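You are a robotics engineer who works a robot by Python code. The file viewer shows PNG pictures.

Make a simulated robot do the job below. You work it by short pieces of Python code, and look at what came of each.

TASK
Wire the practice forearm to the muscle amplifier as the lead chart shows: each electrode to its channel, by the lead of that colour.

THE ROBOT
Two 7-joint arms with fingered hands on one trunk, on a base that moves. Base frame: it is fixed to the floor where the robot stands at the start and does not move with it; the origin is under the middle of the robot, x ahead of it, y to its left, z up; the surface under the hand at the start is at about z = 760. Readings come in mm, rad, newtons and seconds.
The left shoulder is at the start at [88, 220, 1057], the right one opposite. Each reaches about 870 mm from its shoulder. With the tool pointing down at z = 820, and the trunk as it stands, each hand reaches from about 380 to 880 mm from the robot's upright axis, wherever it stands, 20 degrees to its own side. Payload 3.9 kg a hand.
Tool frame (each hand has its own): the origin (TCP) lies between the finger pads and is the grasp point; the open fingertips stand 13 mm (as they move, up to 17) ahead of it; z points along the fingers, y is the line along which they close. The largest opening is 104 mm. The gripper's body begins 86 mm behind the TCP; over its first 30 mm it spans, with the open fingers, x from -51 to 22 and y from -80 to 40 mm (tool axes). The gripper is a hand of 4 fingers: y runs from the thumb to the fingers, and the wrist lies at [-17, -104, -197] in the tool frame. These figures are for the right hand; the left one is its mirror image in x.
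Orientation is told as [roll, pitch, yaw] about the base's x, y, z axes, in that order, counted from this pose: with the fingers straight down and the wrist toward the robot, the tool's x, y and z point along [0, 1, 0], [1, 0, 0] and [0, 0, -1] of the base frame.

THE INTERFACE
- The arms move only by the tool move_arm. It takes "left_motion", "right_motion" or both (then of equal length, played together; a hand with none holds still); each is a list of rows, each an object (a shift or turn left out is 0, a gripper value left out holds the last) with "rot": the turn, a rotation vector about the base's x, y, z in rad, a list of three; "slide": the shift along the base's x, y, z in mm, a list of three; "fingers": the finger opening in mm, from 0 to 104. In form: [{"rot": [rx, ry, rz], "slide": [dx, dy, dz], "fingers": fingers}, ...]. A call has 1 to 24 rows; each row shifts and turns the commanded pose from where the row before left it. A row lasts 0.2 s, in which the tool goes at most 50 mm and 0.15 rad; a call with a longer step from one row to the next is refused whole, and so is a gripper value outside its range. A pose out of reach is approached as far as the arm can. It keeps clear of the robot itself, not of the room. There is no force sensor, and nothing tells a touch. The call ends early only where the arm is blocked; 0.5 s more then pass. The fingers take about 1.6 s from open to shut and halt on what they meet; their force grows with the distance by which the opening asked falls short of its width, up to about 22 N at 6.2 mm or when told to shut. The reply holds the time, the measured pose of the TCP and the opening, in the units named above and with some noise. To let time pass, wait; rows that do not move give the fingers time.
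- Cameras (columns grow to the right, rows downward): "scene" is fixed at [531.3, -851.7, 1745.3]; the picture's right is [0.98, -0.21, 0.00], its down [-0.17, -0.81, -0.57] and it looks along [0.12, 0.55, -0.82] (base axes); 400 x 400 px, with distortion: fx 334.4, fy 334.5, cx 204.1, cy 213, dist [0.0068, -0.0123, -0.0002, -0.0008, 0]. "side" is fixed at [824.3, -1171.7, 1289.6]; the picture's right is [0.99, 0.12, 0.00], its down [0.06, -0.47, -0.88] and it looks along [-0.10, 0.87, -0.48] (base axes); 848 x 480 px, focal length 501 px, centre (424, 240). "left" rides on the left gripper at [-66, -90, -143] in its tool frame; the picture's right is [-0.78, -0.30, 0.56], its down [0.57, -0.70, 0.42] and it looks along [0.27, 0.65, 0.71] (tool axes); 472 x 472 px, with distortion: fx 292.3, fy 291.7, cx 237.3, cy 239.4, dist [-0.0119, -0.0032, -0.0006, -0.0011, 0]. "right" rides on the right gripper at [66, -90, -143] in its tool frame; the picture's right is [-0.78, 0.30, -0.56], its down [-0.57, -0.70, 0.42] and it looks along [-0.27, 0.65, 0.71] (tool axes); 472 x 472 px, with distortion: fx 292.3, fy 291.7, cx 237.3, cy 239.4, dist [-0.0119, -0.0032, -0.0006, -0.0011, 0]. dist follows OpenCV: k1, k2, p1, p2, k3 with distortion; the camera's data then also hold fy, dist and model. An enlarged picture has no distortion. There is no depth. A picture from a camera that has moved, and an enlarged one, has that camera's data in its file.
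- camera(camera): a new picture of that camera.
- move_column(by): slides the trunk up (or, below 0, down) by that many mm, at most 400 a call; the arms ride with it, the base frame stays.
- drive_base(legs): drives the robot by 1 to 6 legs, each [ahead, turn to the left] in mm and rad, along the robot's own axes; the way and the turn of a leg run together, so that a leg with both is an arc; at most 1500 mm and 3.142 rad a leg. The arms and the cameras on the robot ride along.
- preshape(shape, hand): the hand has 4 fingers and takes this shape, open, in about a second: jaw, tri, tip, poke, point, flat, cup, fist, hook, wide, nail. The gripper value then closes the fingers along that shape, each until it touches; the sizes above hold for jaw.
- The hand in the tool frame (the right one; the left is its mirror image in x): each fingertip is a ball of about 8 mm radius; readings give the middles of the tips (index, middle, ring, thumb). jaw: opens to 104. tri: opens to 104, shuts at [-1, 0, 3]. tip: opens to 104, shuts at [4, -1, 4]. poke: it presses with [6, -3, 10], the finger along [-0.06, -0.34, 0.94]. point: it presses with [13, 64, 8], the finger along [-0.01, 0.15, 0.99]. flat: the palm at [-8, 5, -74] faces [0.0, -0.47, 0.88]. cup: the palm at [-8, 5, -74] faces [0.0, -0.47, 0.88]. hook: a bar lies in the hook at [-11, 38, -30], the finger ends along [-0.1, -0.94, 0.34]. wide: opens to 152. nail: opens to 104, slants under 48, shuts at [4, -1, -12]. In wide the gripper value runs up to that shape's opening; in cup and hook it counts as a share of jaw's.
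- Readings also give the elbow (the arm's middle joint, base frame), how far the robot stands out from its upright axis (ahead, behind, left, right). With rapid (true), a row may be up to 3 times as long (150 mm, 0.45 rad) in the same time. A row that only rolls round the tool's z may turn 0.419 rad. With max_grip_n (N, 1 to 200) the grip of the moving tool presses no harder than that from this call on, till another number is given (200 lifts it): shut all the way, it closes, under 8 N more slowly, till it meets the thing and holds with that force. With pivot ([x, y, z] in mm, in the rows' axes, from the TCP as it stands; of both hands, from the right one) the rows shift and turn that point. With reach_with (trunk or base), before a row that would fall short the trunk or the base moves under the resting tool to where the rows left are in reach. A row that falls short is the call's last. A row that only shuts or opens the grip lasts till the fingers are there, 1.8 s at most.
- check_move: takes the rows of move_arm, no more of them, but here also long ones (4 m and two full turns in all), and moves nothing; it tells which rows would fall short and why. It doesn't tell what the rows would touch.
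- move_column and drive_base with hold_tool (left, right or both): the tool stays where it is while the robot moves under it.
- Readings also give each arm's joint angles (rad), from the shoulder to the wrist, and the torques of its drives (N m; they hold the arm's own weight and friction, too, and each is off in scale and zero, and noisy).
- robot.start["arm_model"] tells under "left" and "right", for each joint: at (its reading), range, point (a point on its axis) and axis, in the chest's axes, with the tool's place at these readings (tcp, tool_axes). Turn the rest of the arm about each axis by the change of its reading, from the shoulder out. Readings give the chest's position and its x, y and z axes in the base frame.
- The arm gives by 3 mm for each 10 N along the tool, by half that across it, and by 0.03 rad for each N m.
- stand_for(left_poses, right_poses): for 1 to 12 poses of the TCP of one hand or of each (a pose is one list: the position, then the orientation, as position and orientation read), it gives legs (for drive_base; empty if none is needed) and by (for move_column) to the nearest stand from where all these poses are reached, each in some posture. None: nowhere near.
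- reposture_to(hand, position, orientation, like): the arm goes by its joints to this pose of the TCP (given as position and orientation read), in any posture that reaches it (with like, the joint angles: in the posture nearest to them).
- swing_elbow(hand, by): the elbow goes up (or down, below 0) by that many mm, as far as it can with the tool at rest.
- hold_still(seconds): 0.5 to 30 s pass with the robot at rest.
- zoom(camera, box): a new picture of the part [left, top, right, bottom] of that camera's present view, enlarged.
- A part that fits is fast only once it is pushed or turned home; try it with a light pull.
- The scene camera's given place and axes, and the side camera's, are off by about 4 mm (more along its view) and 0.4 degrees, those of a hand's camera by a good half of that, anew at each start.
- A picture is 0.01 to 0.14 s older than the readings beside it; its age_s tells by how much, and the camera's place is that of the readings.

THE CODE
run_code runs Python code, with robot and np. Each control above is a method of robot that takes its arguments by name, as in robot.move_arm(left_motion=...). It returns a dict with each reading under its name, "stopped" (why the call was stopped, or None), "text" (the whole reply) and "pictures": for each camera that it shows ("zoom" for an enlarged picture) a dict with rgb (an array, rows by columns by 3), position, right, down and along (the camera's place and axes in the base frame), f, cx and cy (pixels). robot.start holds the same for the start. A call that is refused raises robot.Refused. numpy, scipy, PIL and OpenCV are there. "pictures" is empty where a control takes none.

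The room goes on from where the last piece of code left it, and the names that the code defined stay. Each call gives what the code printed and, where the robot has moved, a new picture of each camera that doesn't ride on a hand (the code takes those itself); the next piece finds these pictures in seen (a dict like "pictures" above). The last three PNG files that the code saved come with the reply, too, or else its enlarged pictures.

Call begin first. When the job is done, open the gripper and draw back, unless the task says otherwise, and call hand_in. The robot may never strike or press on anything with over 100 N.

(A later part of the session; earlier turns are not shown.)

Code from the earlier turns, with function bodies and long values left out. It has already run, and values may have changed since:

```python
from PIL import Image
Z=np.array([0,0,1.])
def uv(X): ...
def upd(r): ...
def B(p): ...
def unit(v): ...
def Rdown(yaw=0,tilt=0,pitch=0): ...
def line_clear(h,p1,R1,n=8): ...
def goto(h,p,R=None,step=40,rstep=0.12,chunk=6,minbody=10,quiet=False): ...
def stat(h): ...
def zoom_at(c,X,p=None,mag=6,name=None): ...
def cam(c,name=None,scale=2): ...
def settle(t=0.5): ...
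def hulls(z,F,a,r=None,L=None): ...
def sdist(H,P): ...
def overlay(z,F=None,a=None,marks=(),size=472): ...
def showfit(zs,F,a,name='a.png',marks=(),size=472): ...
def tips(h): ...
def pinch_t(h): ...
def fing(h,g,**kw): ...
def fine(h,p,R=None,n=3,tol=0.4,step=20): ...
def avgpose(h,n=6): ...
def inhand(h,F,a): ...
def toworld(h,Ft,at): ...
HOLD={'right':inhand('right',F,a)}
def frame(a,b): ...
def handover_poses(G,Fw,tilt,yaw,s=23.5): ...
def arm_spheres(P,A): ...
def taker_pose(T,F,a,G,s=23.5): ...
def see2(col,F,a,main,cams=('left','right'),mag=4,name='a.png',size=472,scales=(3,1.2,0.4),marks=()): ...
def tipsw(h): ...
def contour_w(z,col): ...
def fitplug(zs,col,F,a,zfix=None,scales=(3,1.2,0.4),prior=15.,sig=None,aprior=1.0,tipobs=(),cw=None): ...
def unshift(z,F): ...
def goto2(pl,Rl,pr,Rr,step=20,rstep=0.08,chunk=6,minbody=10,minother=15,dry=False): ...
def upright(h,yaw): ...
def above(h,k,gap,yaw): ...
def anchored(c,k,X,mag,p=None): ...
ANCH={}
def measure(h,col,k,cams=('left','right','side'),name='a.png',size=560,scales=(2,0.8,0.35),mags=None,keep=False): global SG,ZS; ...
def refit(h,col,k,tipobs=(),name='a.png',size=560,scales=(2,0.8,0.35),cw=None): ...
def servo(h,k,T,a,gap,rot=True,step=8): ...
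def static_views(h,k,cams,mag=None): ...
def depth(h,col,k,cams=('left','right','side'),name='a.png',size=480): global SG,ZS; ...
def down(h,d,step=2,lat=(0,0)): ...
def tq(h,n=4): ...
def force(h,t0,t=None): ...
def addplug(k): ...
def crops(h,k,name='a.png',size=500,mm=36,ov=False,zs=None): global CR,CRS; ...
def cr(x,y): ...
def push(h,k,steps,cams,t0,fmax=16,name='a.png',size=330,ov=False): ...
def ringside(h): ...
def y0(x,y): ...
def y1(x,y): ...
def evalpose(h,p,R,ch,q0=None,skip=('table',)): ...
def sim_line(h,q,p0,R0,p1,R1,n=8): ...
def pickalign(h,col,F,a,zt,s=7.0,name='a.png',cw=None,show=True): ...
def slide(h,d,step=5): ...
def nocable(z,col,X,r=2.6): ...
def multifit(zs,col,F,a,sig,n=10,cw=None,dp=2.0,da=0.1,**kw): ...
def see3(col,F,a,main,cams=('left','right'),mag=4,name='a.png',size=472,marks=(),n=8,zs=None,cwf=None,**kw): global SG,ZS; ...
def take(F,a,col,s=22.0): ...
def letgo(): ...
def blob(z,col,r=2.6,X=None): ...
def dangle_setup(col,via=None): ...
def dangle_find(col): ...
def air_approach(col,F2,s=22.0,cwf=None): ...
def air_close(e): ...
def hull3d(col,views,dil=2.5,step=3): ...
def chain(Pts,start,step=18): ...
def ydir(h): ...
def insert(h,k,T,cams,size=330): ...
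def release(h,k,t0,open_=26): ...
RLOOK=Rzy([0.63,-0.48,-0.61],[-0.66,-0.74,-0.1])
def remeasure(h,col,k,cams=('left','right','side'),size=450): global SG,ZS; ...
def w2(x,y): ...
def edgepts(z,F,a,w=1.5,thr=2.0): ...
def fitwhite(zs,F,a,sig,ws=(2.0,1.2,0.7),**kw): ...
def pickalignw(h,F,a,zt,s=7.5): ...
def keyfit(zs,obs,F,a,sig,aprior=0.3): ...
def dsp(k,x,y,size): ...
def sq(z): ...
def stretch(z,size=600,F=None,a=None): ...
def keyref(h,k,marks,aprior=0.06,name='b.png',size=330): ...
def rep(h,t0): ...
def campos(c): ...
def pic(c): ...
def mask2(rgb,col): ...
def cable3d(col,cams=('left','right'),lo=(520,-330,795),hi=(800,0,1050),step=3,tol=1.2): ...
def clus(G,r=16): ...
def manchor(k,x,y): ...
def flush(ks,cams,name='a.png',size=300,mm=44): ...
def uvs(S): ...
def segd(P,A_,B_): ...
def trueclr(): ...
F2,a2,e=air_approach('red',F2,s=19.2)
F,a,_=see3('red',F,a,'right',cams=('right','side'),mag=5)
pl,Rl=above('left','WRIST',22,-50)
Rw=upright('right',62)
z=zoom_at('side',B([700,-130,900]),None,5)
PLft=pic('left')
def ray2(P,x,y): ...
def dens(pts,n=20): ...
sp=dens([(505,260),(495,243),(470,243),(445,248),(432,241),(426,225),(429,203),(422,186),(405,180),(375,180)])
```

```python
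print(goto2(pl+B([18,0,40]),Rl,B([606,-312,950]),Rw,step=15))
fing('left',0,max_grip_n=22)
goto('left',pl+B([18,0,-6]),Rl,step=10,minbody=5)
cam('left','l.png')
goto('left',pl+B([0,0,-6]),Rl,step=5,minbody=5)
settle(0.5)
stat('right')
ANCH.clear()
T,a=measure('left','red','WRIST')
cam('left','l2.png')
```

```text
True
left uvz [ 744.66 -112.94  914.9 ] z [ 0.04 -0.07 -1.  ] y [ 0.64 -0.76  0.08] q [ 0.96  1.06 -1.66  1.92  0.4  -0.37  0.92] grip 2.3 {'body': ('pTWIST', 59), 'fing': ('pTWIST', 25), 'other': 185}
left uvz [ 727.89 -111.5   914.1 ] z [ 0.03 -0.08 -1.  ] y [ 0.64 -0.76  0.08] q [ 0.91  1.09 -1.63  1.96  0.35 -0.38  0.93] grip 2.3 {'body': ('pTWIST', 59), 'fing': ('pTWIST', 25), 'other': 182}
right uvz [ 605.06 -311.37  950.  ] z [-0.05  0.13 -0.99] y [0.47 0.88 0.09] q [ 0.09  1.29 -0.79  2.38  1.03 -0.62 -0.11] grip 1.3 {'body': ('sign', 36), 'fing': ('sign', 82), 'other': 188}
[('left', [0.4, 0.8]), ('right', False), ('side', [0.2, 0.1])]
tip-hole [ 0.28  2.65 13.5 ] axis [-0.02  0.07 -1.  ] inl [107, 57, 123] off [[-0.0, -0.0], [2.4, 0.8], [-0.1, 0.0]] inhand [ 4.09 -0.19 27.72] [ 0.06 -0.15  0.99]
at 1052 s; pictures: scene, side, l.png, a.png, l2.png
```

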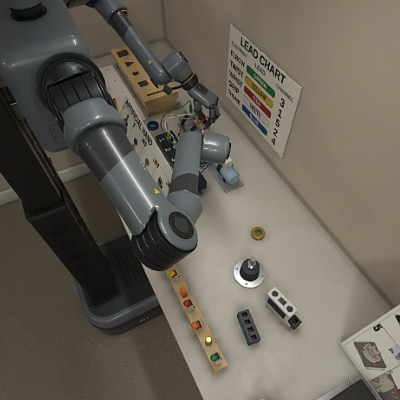

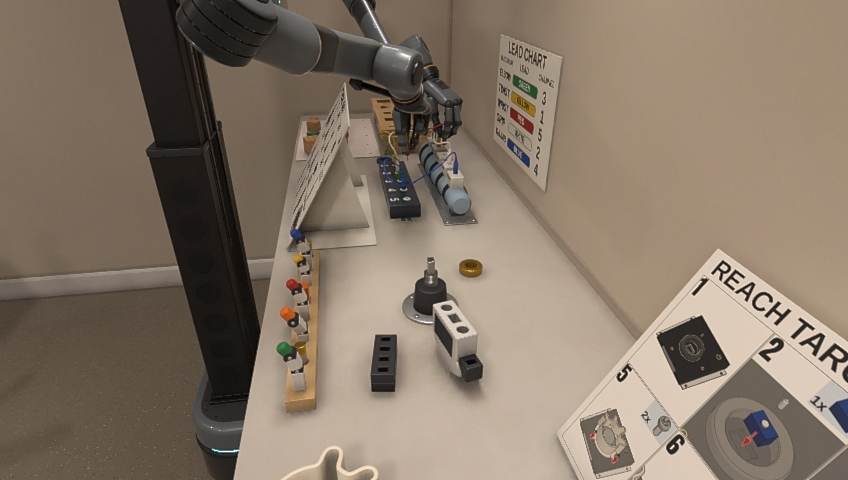

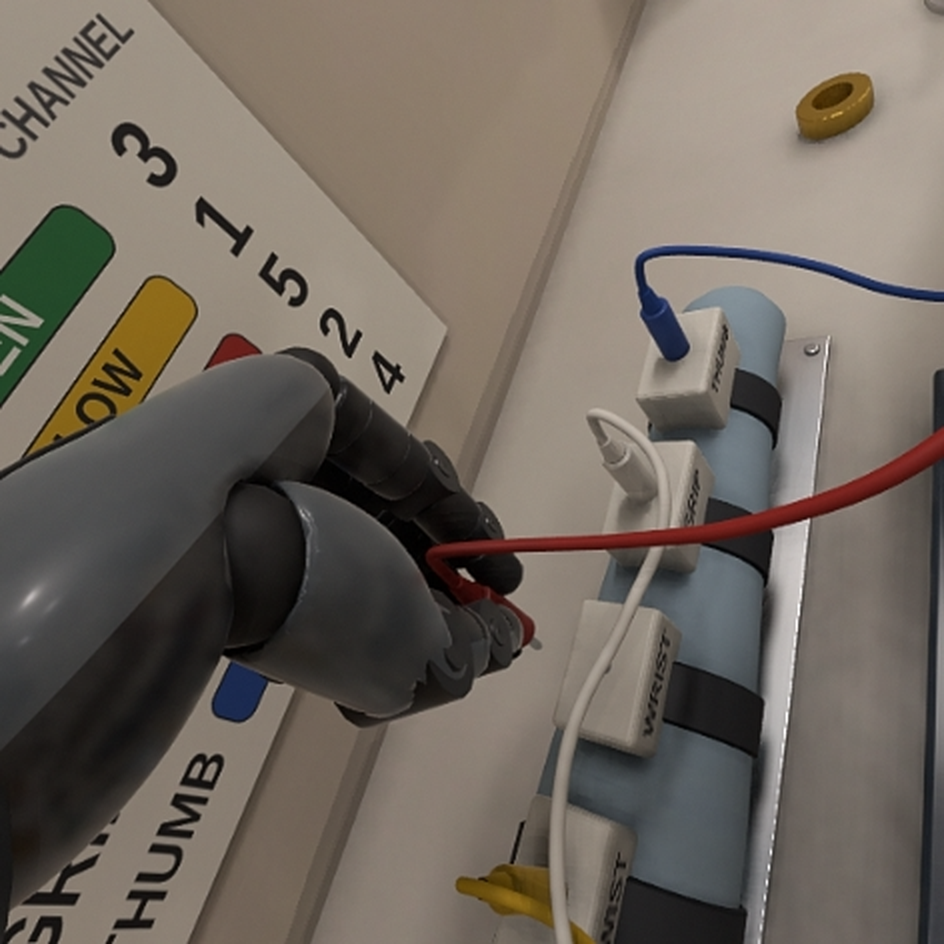

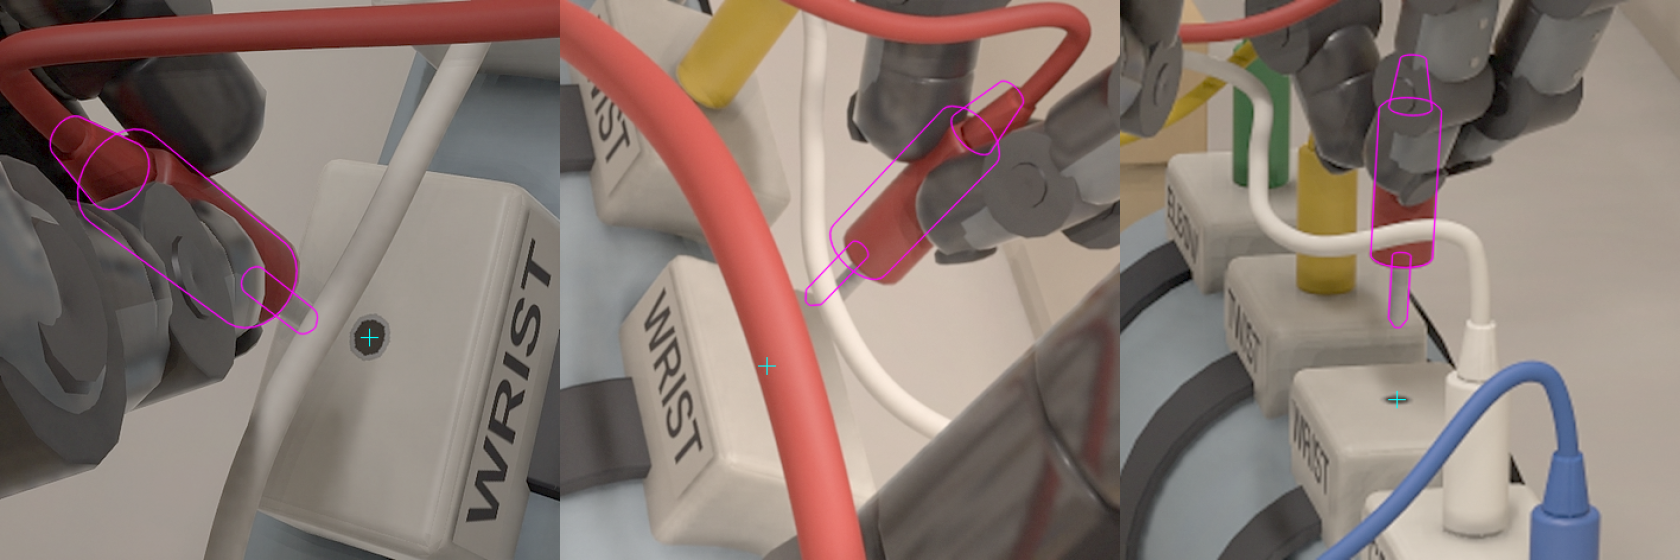

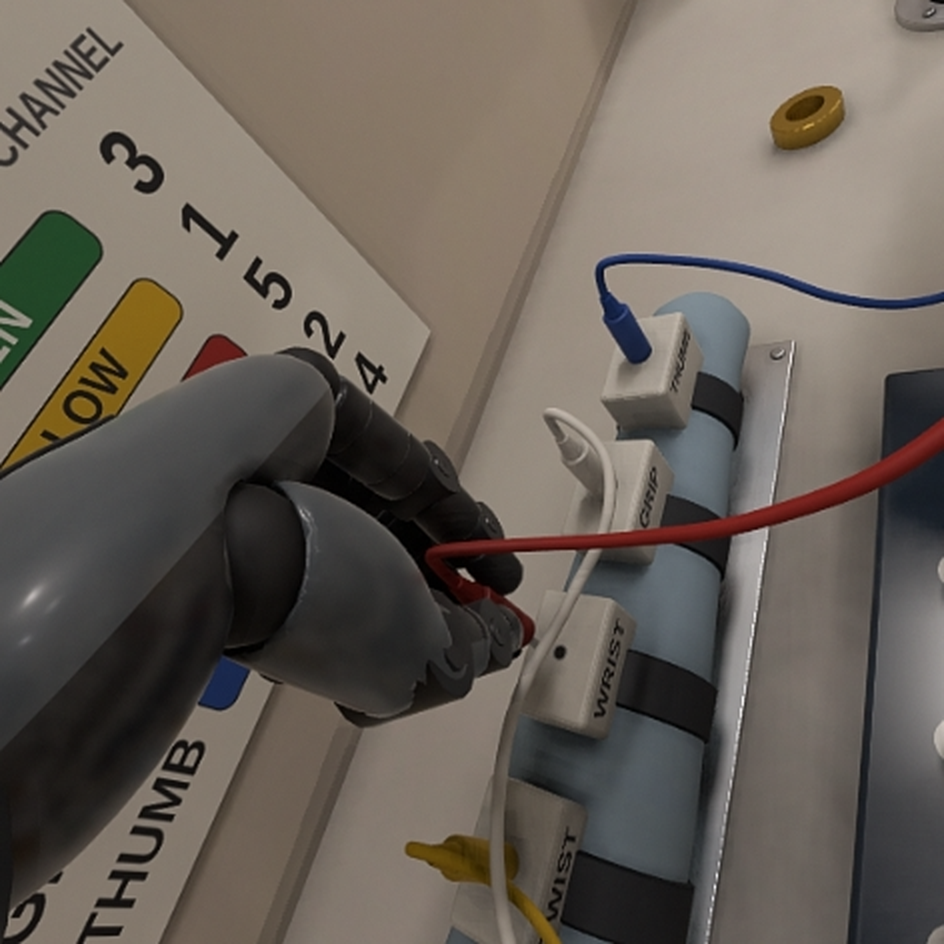

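```python
goto('right',B([606,-312,952]),upright('right',72),step=10,rstep=0.06)
settle(0.5)
T,a=measure('left','red','WRIST')
```

```text
right uvz [ 605.77 -311.78  950.9 ] z [-0.07  0.11 -0.99] y [0.32 0.94 0.09] q [ 0.22  1.31 -0.83  2.35  1.3  -0.67 -0.38] grip 1.3 {'body': ('sign', 43), 'fing': ('sign', 90), 'other': 185}
[('left', [0.3, 0.8]), ('right', False), ('side', [0.2, 0.1])]
tip-hole [ 0.17  2.51 13.5 ] axis [-0.03  0.07 -1.  ] inl [111, 4, 125] off [[-0.1, -0.0], [-1.7, 6.7], [-0.1, -0.0]] inhand [ 4.   -0.21 27.62] [ 0.05 -0.15  0.99]
at 1053 s; pictures: scene, side, a.png
```

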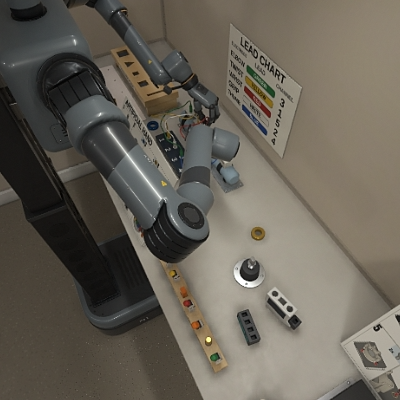

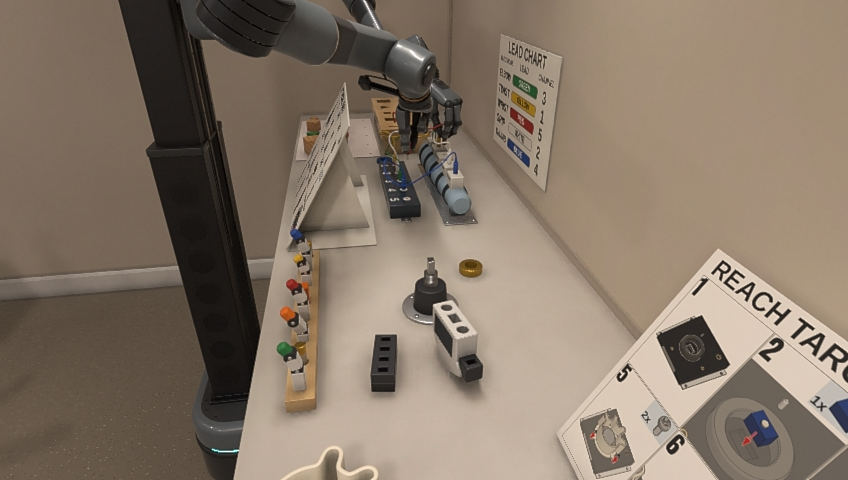

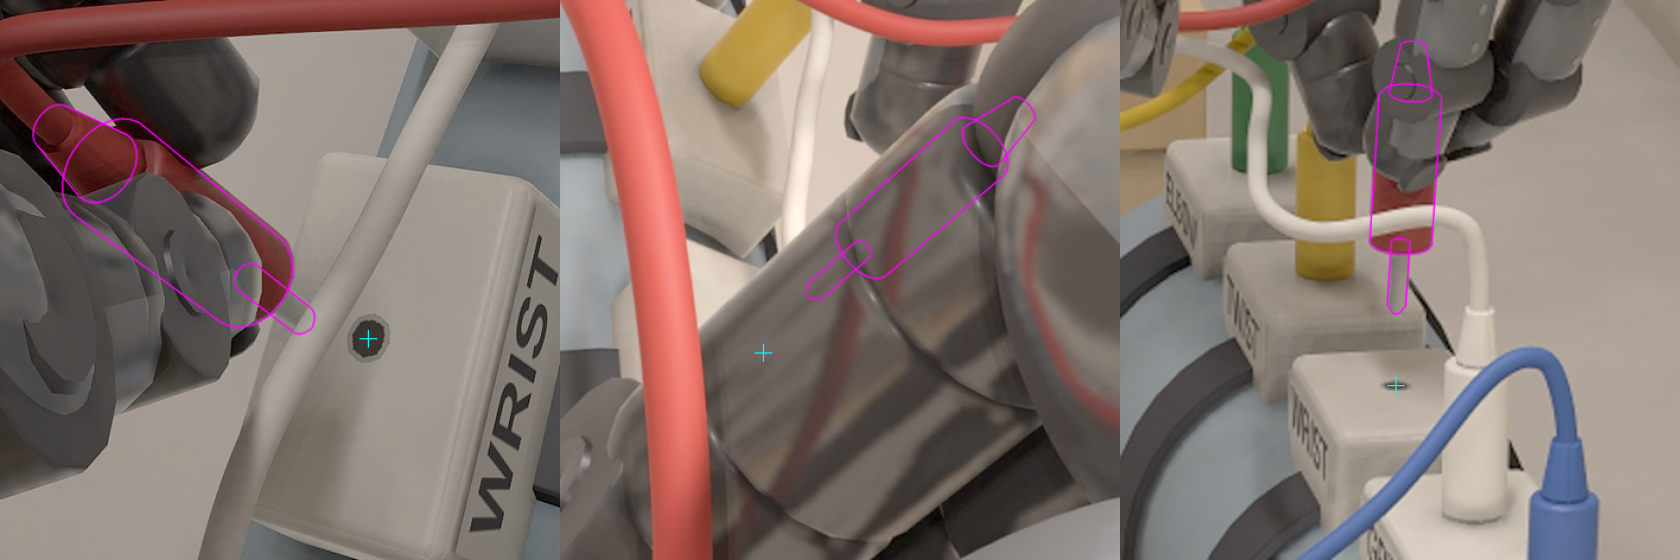

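```python
goto('right',B([612,-315,953]),upright('right',53),step=10,rstep=0.06)
servo('left','WRIST',T,a,7.5,True)
stat('left')
T,a=measure('left','red','WRIST')
```

```text
right uvz [ 610.17 -315.98  954.5 ] z [-0.03  0.13 -0.99] y [0.6  0.79 0.09] q [-0.01  1.25 -0.73  2.4   0.81 -0.63  0.13] grip 1.3 {'body': ('sign', 40), 'fing': ('sign', 82), 'other': 193}
cmd [-1.28  0.52 -6.1 ] read [-0.65  2.06 -7.8 ]
left uvz [ 727.19 -109.63  906.2 ] z [ 0.06 -0.15 -0.99] y [ 0.64 -0.76  0.15] q [ 0.78  1.09 -1.54  1.93  0.25 -0.29  0.95] grip 2.3 {'body': ('pTWIST', 48), 'fing': ('pTWIST', 20), 'other': 187}
[('left', [1.2, 0.4]), ('right', [-0.3, -0.2]), ('side', [0.2, -0.0])]
tip-hole [0.17 0.15 7.72] axis [ 0.02 -0.   -1.  ] inl [167, 61, 136] off [[-0.0, -0.0], [0.1, 0.0], [-0.1, 0.0]] inhand [ 2.62  0.64 26.09] [ 0.06 -0.14  0.99]
at 1056 s; pictures: scene, side, a.png
```

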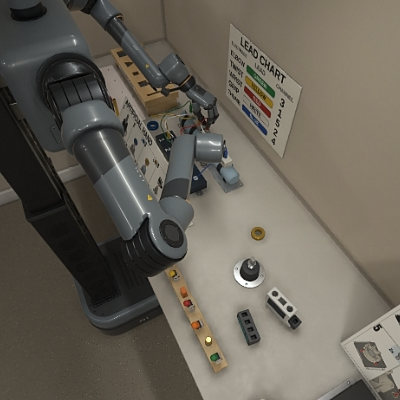

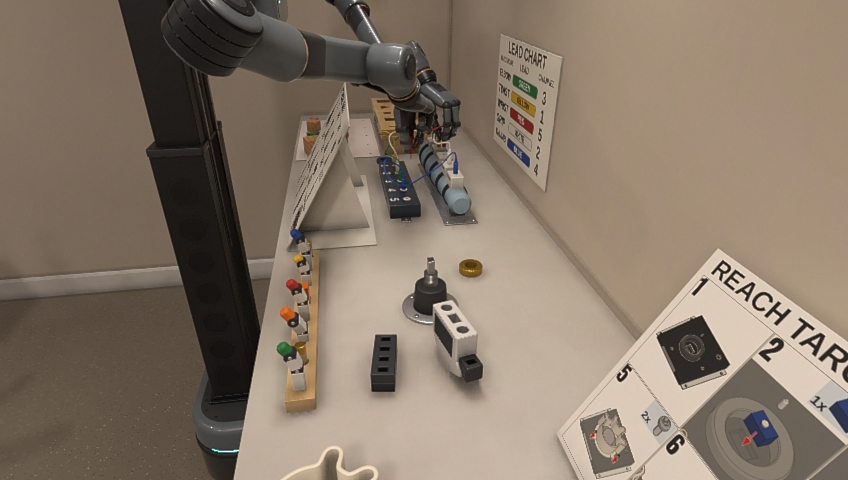

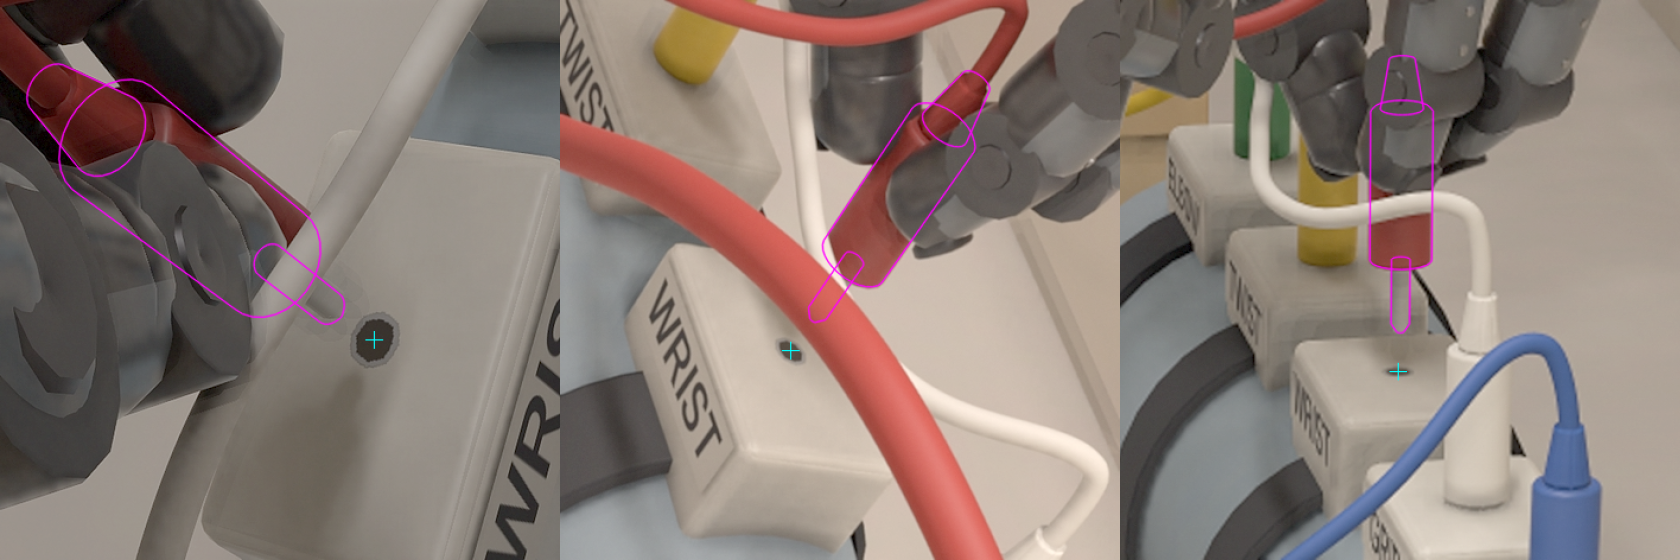

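```python
t0,dep=insert('left','WRIST',T,('right','side'))
stat('left')
```

```text
cmd depth 3.0 z 896.3 F [-0.21  1.78  1.13] grip 2.3
cmd depth 6.0 z 895.7 F [0.81 0.77 2.7 ] grip 1.4
cmd depth 13.0 z 890.8 F [2.33 0.75 6.22] grip 1.1
cmd depth 17.0 z 886.5 F [ 2.26 -0.26  6.01] grip 1.1
cmd depth 20.0 z 883.9 F [3.1  0.25 8.24] grip 1.1
cmd depth 22.0 z 883.6 F [ 3.46 -0.58 10.77] grip 1.2
left uvz [ 726.57 -111.74  883.6 ] z [ 0.06 -0.16 -0.99] y [ 0.64 -0.75  0.16] q [ 0.71  1.04 -1.51  1.85  0.2  -0.26  0.94] grip 1.2 {'body': ('pTWIST', 25), 'fing': ('elec', 9), 'other': 190}
at 1065 s; pictures: scene, side, a.png
```

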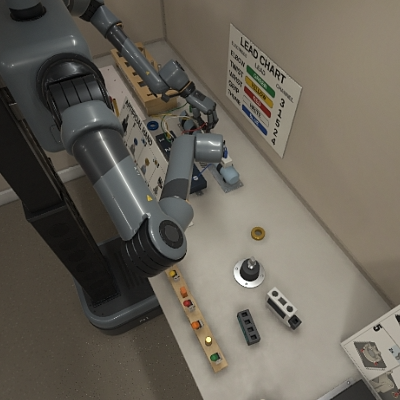

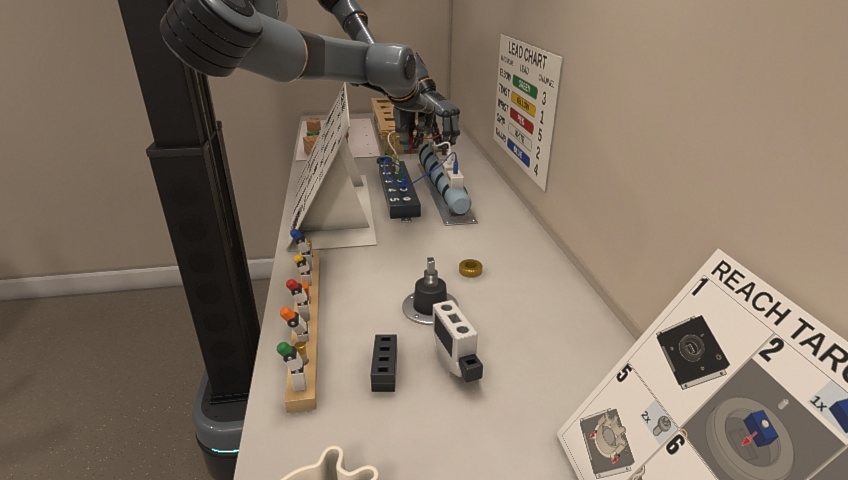

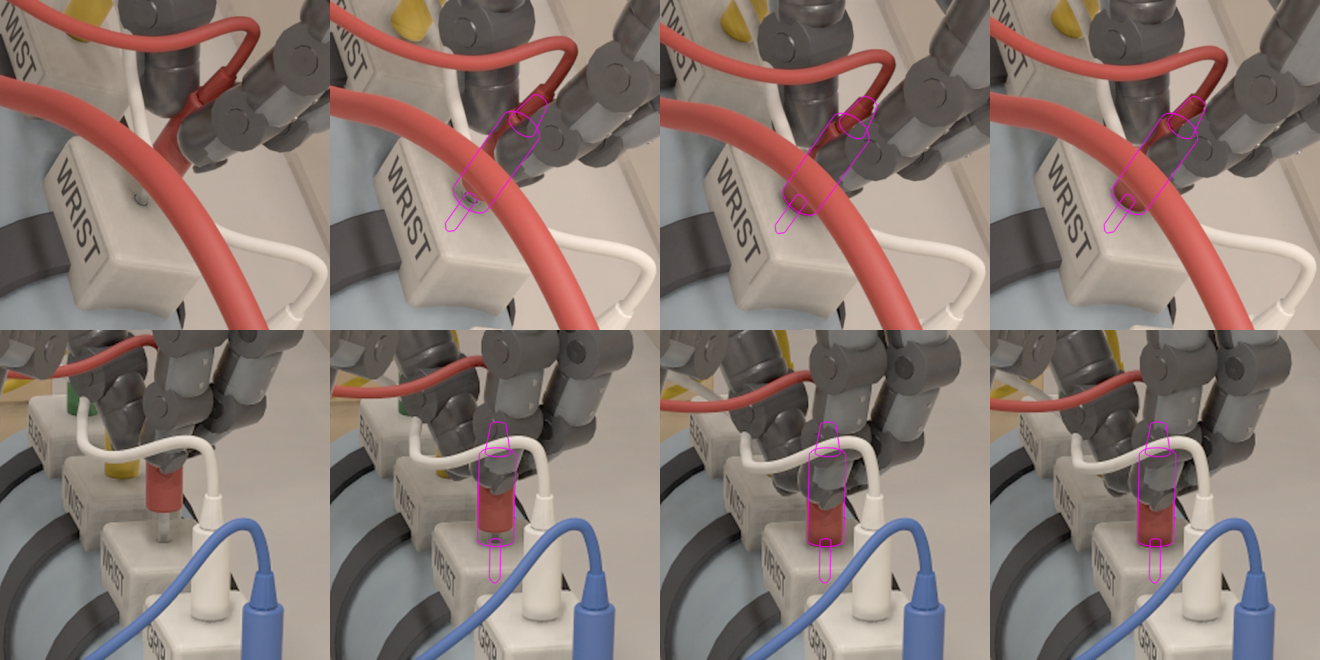

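```python
slide('left',B([0.5,0,-1.5])); rep('left',t0)
release('left','WRIST',t0)
t1=tq('left')
slide('left',ringside('left')*14+Z*25); rep('left',t1)
cam('right','r.png')
slide('left',ringside('left')*12+Z*35); rep('left',t1)
slide('left',ringside('left')*8+Z*45); rep('left',t1)
addplug('WRIST')
stat('left')
flush(['WRIST','GRIP','TWIST'],['side','right','left'],size=300)
cam('right','r2.png')
```

```text
[ 726.7 -111.8  883.4] [ 4.1 -1.1 12.1] [[-8.2, 9.7, 5.3], [10.2, 8.9, 4.3], [0.1, -7.0, 1.6]]
unloaded [-0.59  0.3   5.12] pull [-1.26  1.53 -0.97] z 884.7
[ 737.5 -102.1  910.2] [ 0.3 -0.4 -0.9] [[-8.9, 21.2, 4.3], [10.9, 21.4, 3.9], [-0.2, -21.8, 2.6]]
[747.9 -95.4 945.7] [-2.3  0.6  0.3] [[-8.9, 21.2, 4.3], [10.9, 21.4, 3.9], [-0.2, -21.8, 2.6]]
[751.5 -89.1 991. ] [-2.9  1.   1.1] [[-8.9, 21.2, 4.3], [10.9, 21.4, 3.9], [-0.2, -21.8, 2.6]]
left uvz [751.48 -89.09 991.  ] z [ 0.06 -0.15 -0.99] y [ 0.64 -0.76  0.15] q [ 1.13  1.28 -1.73  2.08  0.51 -0.25  0.92] grip 26.1 {'body': ('pTWIST', 128), 'fing': ('pTWIST', 53), 'other': 233}
at 1083 s; pictures: scene, side, r.png, a.png, r2.png
```

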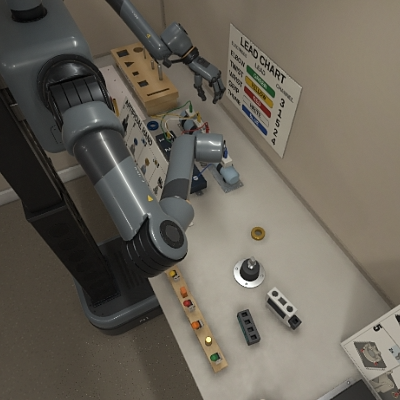

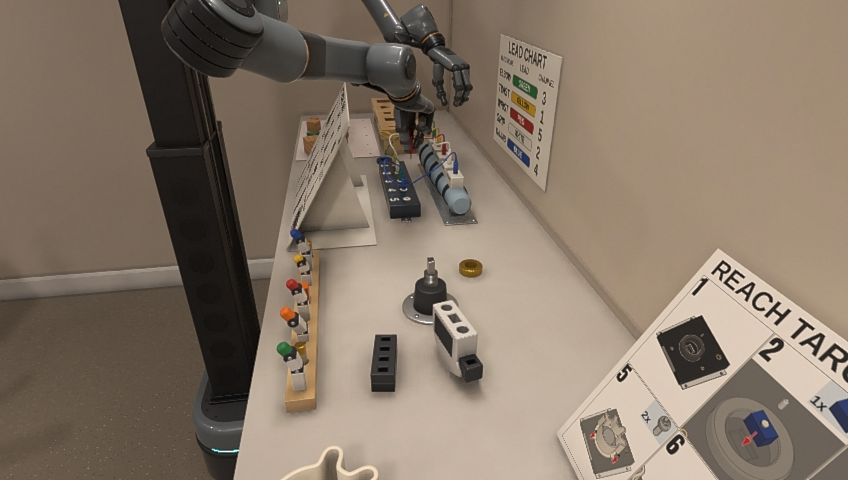

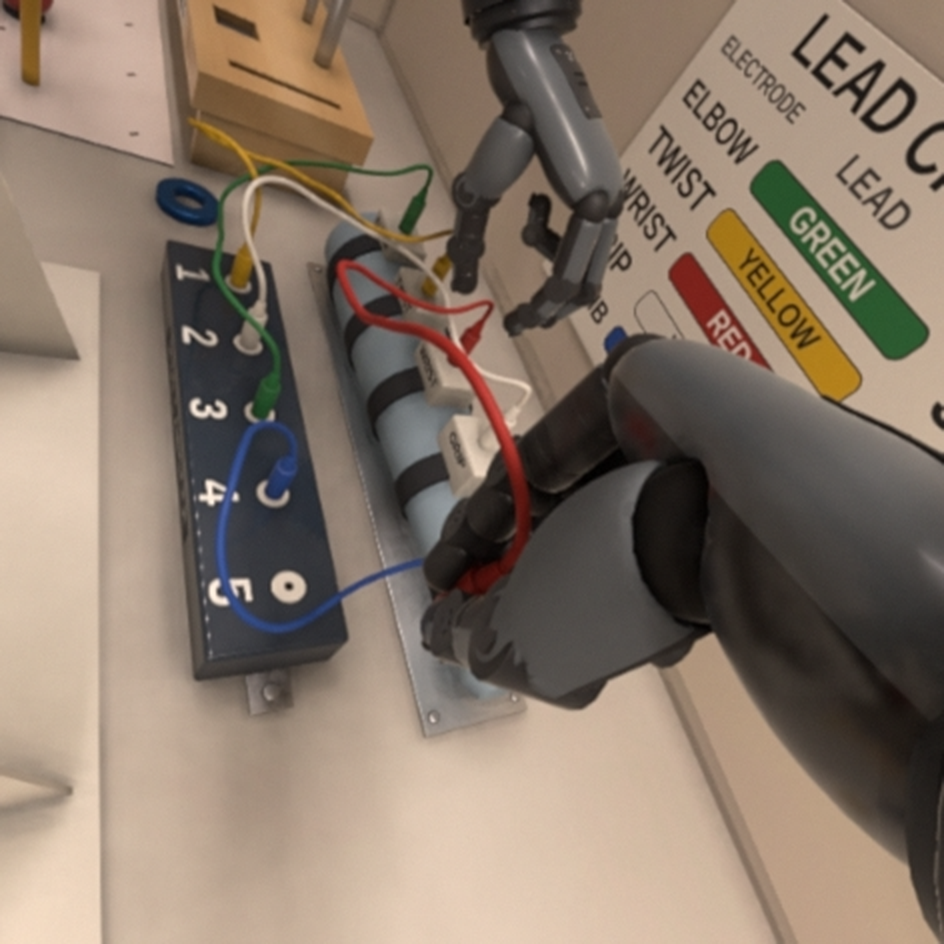

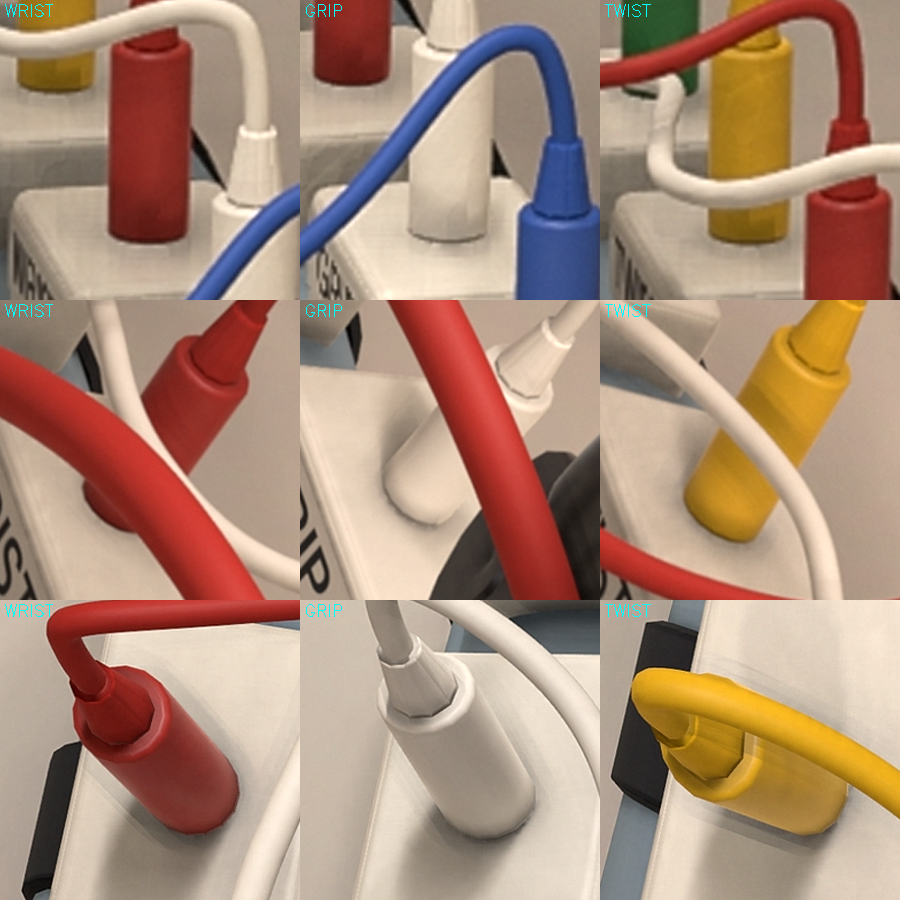

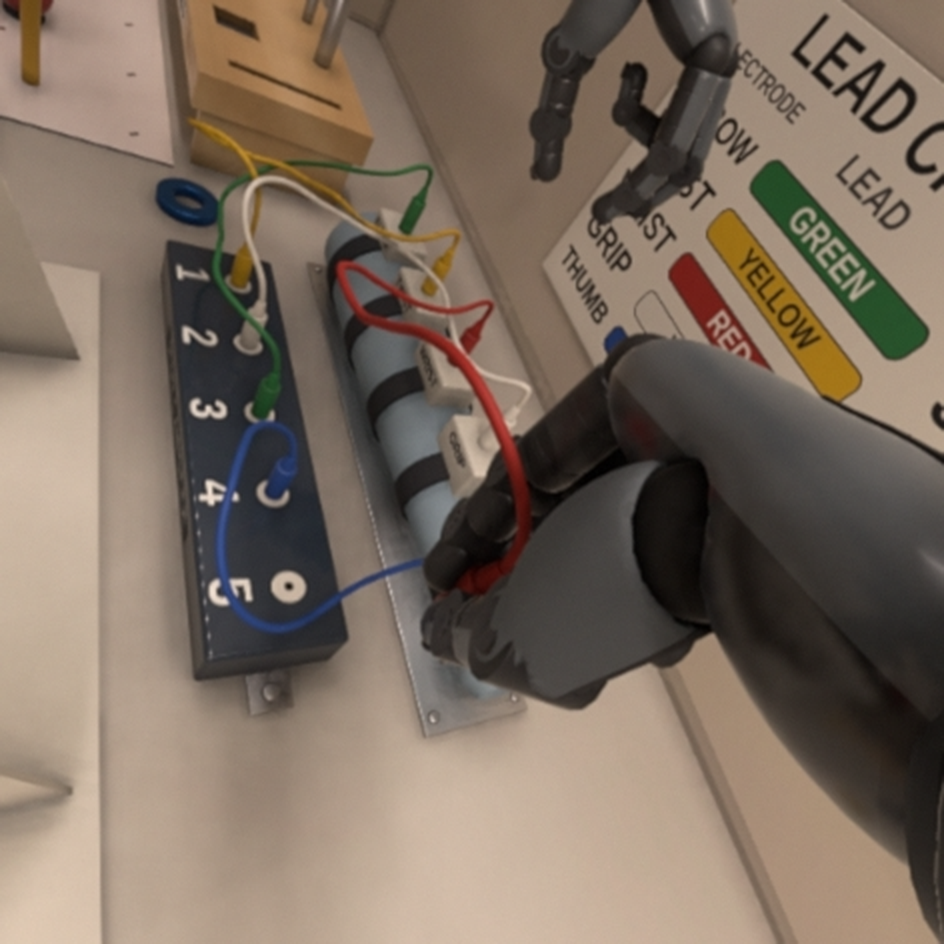

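```python
goto('left',B([760,-90,1050]),Rdown(-55,10),step=25,rstep=0.1)
print(line_clear('left',B([690,-85,1005]),RLOOK))
goto('left',B([690,-85,1005]),RLOOK,step=25,rstep=0.1)
pr,Rr=above('right','5',0,88)
print(uv(pr), line_clear('right',pr+Z*110,Rr))
goto('right',pr+B([0,-10,110]),Rr,step=15,rstep=0.08)
upd(robot.swing_elbow(hand='right',by=70)); stat('right')
zs_=zoom_at('side',B([650,-240,870]),None,4)
G=cable3d('blue',('left','right',zs_),tol=2.5,lo=(540,-340,795),hi=(720,-150,920))
print(clus(G))
Image.fromarray(zs_['rgb']).save('a.png')
cam('right','r.png'); cam('left','l.png')
```

```text
left uvz [ 759.91  -90.19 1049.9 ] z [ 0.14  0.1  -0.98] y [ 0.58 -0.82  0.  ] q [ 1.46  1.26 -1.87  2.2   0.68 -0.52  0.77] grip 26.2 {'body': ('chart', 137), 'fing': ('pWRIST', 112), 'other': 233}
{'ok': True, 'mg': 0.29, 'body': ('sign', 94), 'fing': ('pWRIST', 71), 'other': 201}
left uvz [ 690.35  -85.18 1003.2 ] z [ 0.63 -0.48 -0.62] y [-0.66 -0.74 -0.1 ] q [ 0.94  1.41 -1.69  2.04 -0.23  0.38 -0.12] grip 26.2 {'body': ('sign', 117), 'fing': ('pWRIST', 72), 'other': 211}
[ 613.99 -243.74  831.07] {'ok': True, 'mg': 0.15, 'body': ('sign', 39), 'fing': ('p4', 72), 'other': 114}
right uvz [ 615.86 -253.38  941.1 ] z [-0.09  0.09 -0.99] y [0.04 1.   0.09] q [ 0.45  1.07 -0.98  2.18  1.41 -0.84 -0.61] grip 0.4 {'body': ('sign', 57), 'fing': ('pTHUMB', 76), 'other': 122}
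right uvz [ 615.16 -254.74  941.9 ] z [-0.09  0.09 -0.99] y [0.04 1.   0.09] q [ 0.81  1.2  -1.36  2.2   1.54 -0.59 -0.57] grip 0.3 {'body': ('sign', 58), 'fing': ('pTHUMB', 75), 'other': 124}
[([565.0, -275.0, 871.0], 71), ([561.0, -262.0, 882.0], 1), ([572.0, -274.0, 860.0], 2), ([569.0, -232.0, 895.0], 13), ([573.0, -220.0, 894.0], 16), ([579.0, -285.0, 858.0], 21), ([578.0, -210.0, 888.0], 13), ([595.0, -283.0, 851.0], 29), ([597.0, -189.0, 866.0], 32), ([598.0, -232.0, 879.0], 17), ([603.0, -265.0, 798.0], 22), ([607.0, -187.0, 855.0], 61), ([609.0, -276.0, 847.0], 31), ([609.0, -205.0, 838.0], 49), ([613.0, -193.0, 841.0], 57), ([613.0, -189.0, 812.0], 93), ([616.0, -176.0, 814.0], 184), ([616.0, -186.0, 830.0], 64), ([617.0, -181.0, 797.0], 26), ([614.0, -177.0, 840.0], 31), ([615.0, -168.0, 829.0], 53), ([618.0, -161.0, 816.0], 60), ([623.0, -269.0, 847.0], 22), ([622.0, -169.0, 802.0], 29), ([623.0, -159.0, 808.0], 5), ([636.0, -263.0, 851.0], 19), ([651.0, -262.0, 859.0], 24), ([666.0, -264.0, 868.0], 24), ([680.0, -266.0, 877.0], 17), ([693.0, -265.0, 886.0], 23), ([704.0, -262.0, 897.0], 26), ([714.0, -257.0, 906.0], 23)]
at 1092 s; pictures: scene, side, a.png, r.png, l.png
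```

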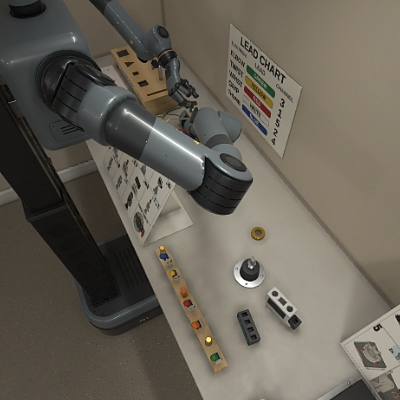

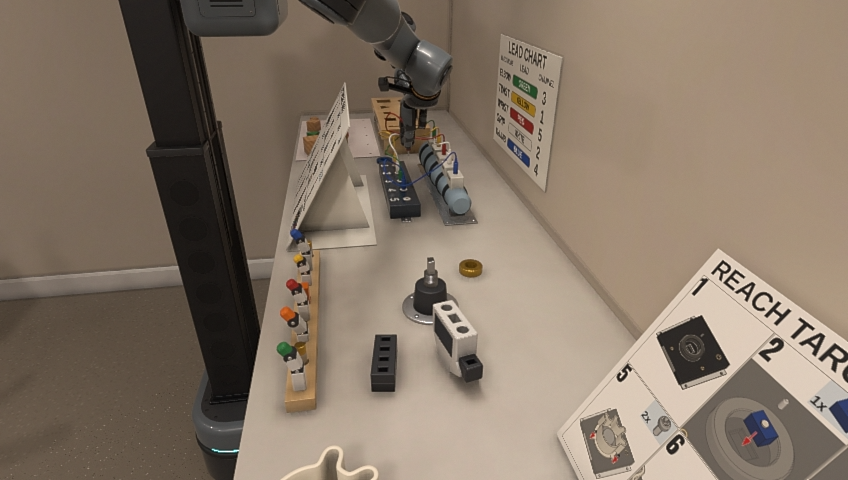

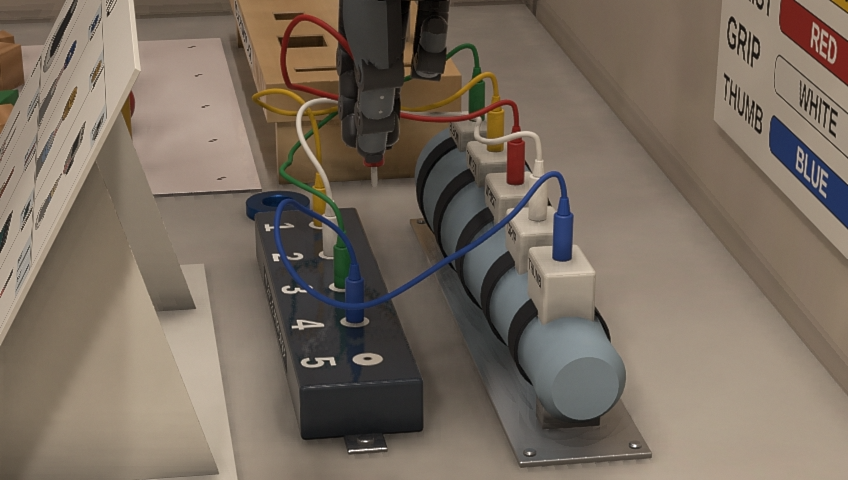

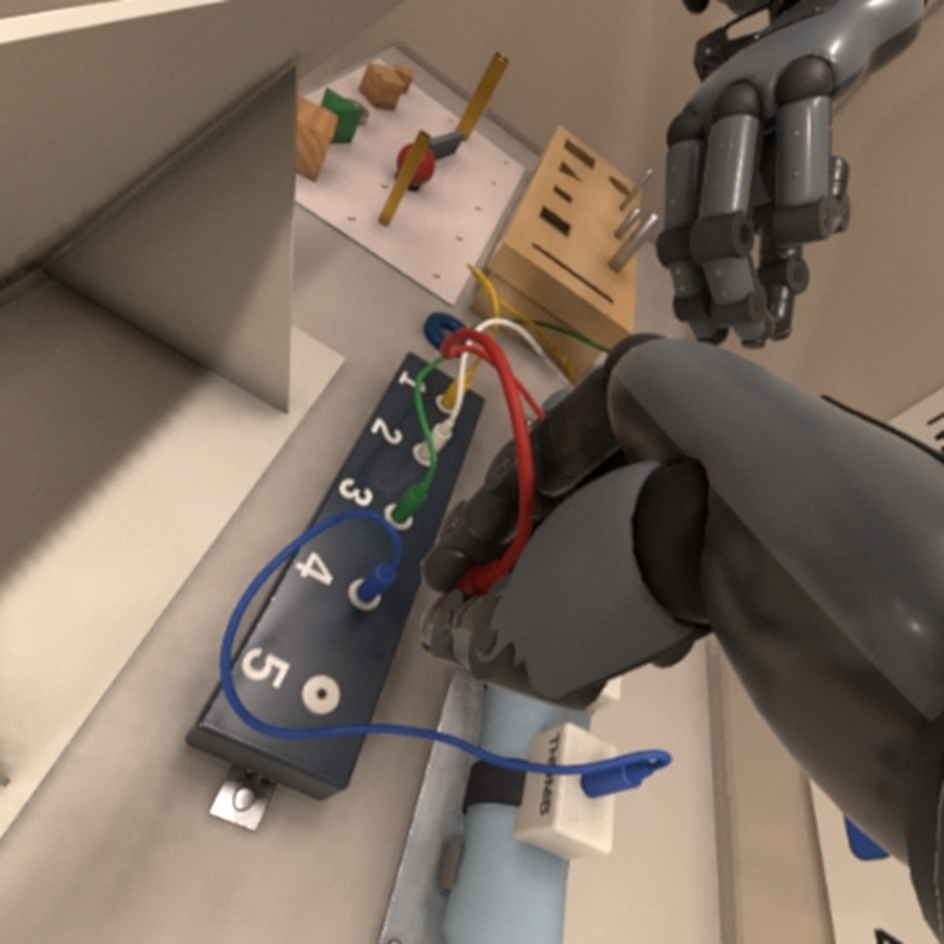

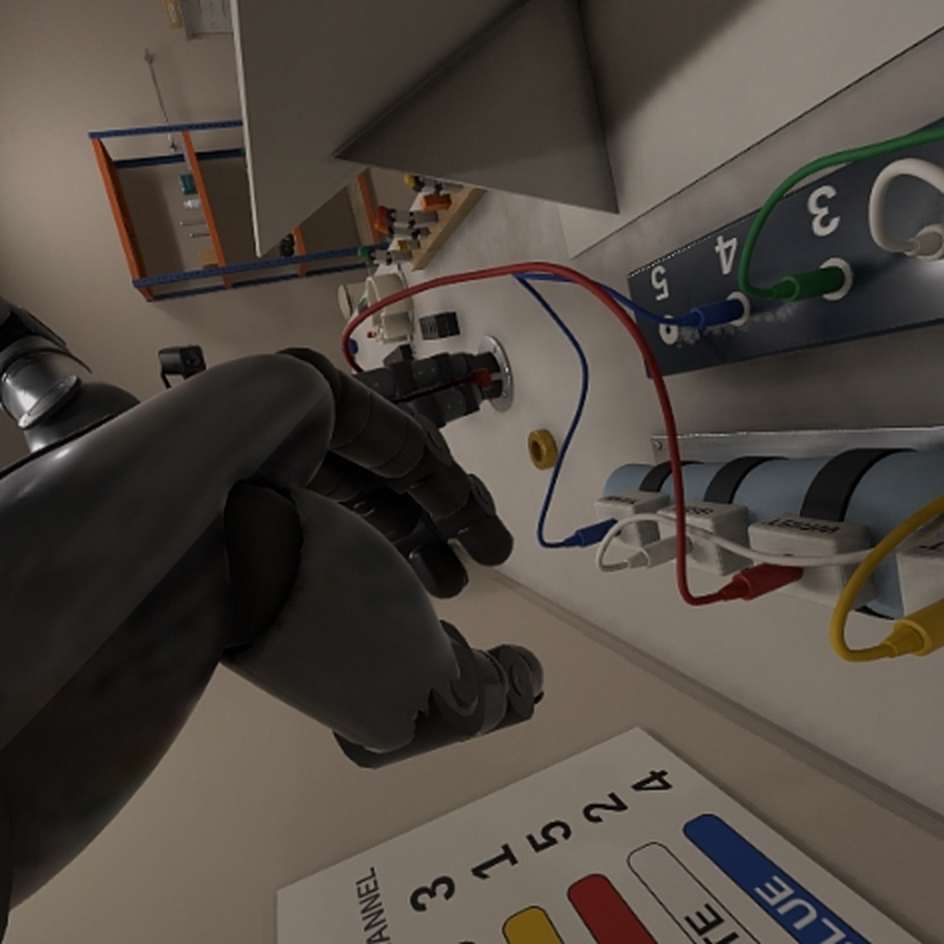

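```python
goto('left',B([715,-95,1005]),RLOOK,step=15,rstep=0.1)
goto('right',pr+Z*80,Rr,step=12,rstep=0.08,minbody=5)
print(line_clear('right',pr-Z*16,Rr))
goto('right',pr+Z*22,Rr,step=10,rstep=0.08,minbody=5)
fing('right',0,max_grip_n=20)
print(np.round(tips('right'),1))
settle(0.5)
cam('right','r.png')
ANCH.clear()
remeasure('right','red','5')
crops('right','5',name='a.png',size=600,mm=60)
```

```text
left uvz [ 714.24  -95.04 1006.2 ] z [ 0.63 -0.49 -0.61] y [-0.67 -0.74 -0.1 ] q [ 0.98  1.35 -1.69  1.96 -0.22  0.41 -0.09] grip 26.2 {'body': ('pELBOW', 120), 'fing': ('pWRIST', 63), 'other': 150}
right uvz [ 612.81 -240.94  910.7 ] z [-0.1   0.09 -0.99] y [0.04 1.   0.09] q [ 0.77  1.11 -1.4   2.13  1.47 -0.56 -0.56] grip 0.3 {'body': ('sign', 41), 'fing': ('p4', 47), 'other': 114}
{'ok': True, 'mg': 0.42, 'body': ('sign', 35), 'fing': ('amp', 2), 'other': 115}
right uvz [ 612.96 -246.18  855.3 ] z [-0.09  0.1  -0.99] y [0.04 0.99 0.09] q [ 0.72  1.02 -1.45  1.97  1.5  -0.5  -0.69] grip 0.4 {'body': ('sign', 42), 'fing': ('p4', 21), 'other': 135}
[[  7.    6.1   4.5]
 [-10.8   6.9   3.7]
 [-29.9  -4.8 -64.3]
 [ -0.1 -10.4   2.2]]
[('left', [0.2, 0.0]), ('right', [0.7, -0.5]), ('side', [0.1, 0.1])]
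at 1096 s; pictures: scene, side, r.png, a.png
```

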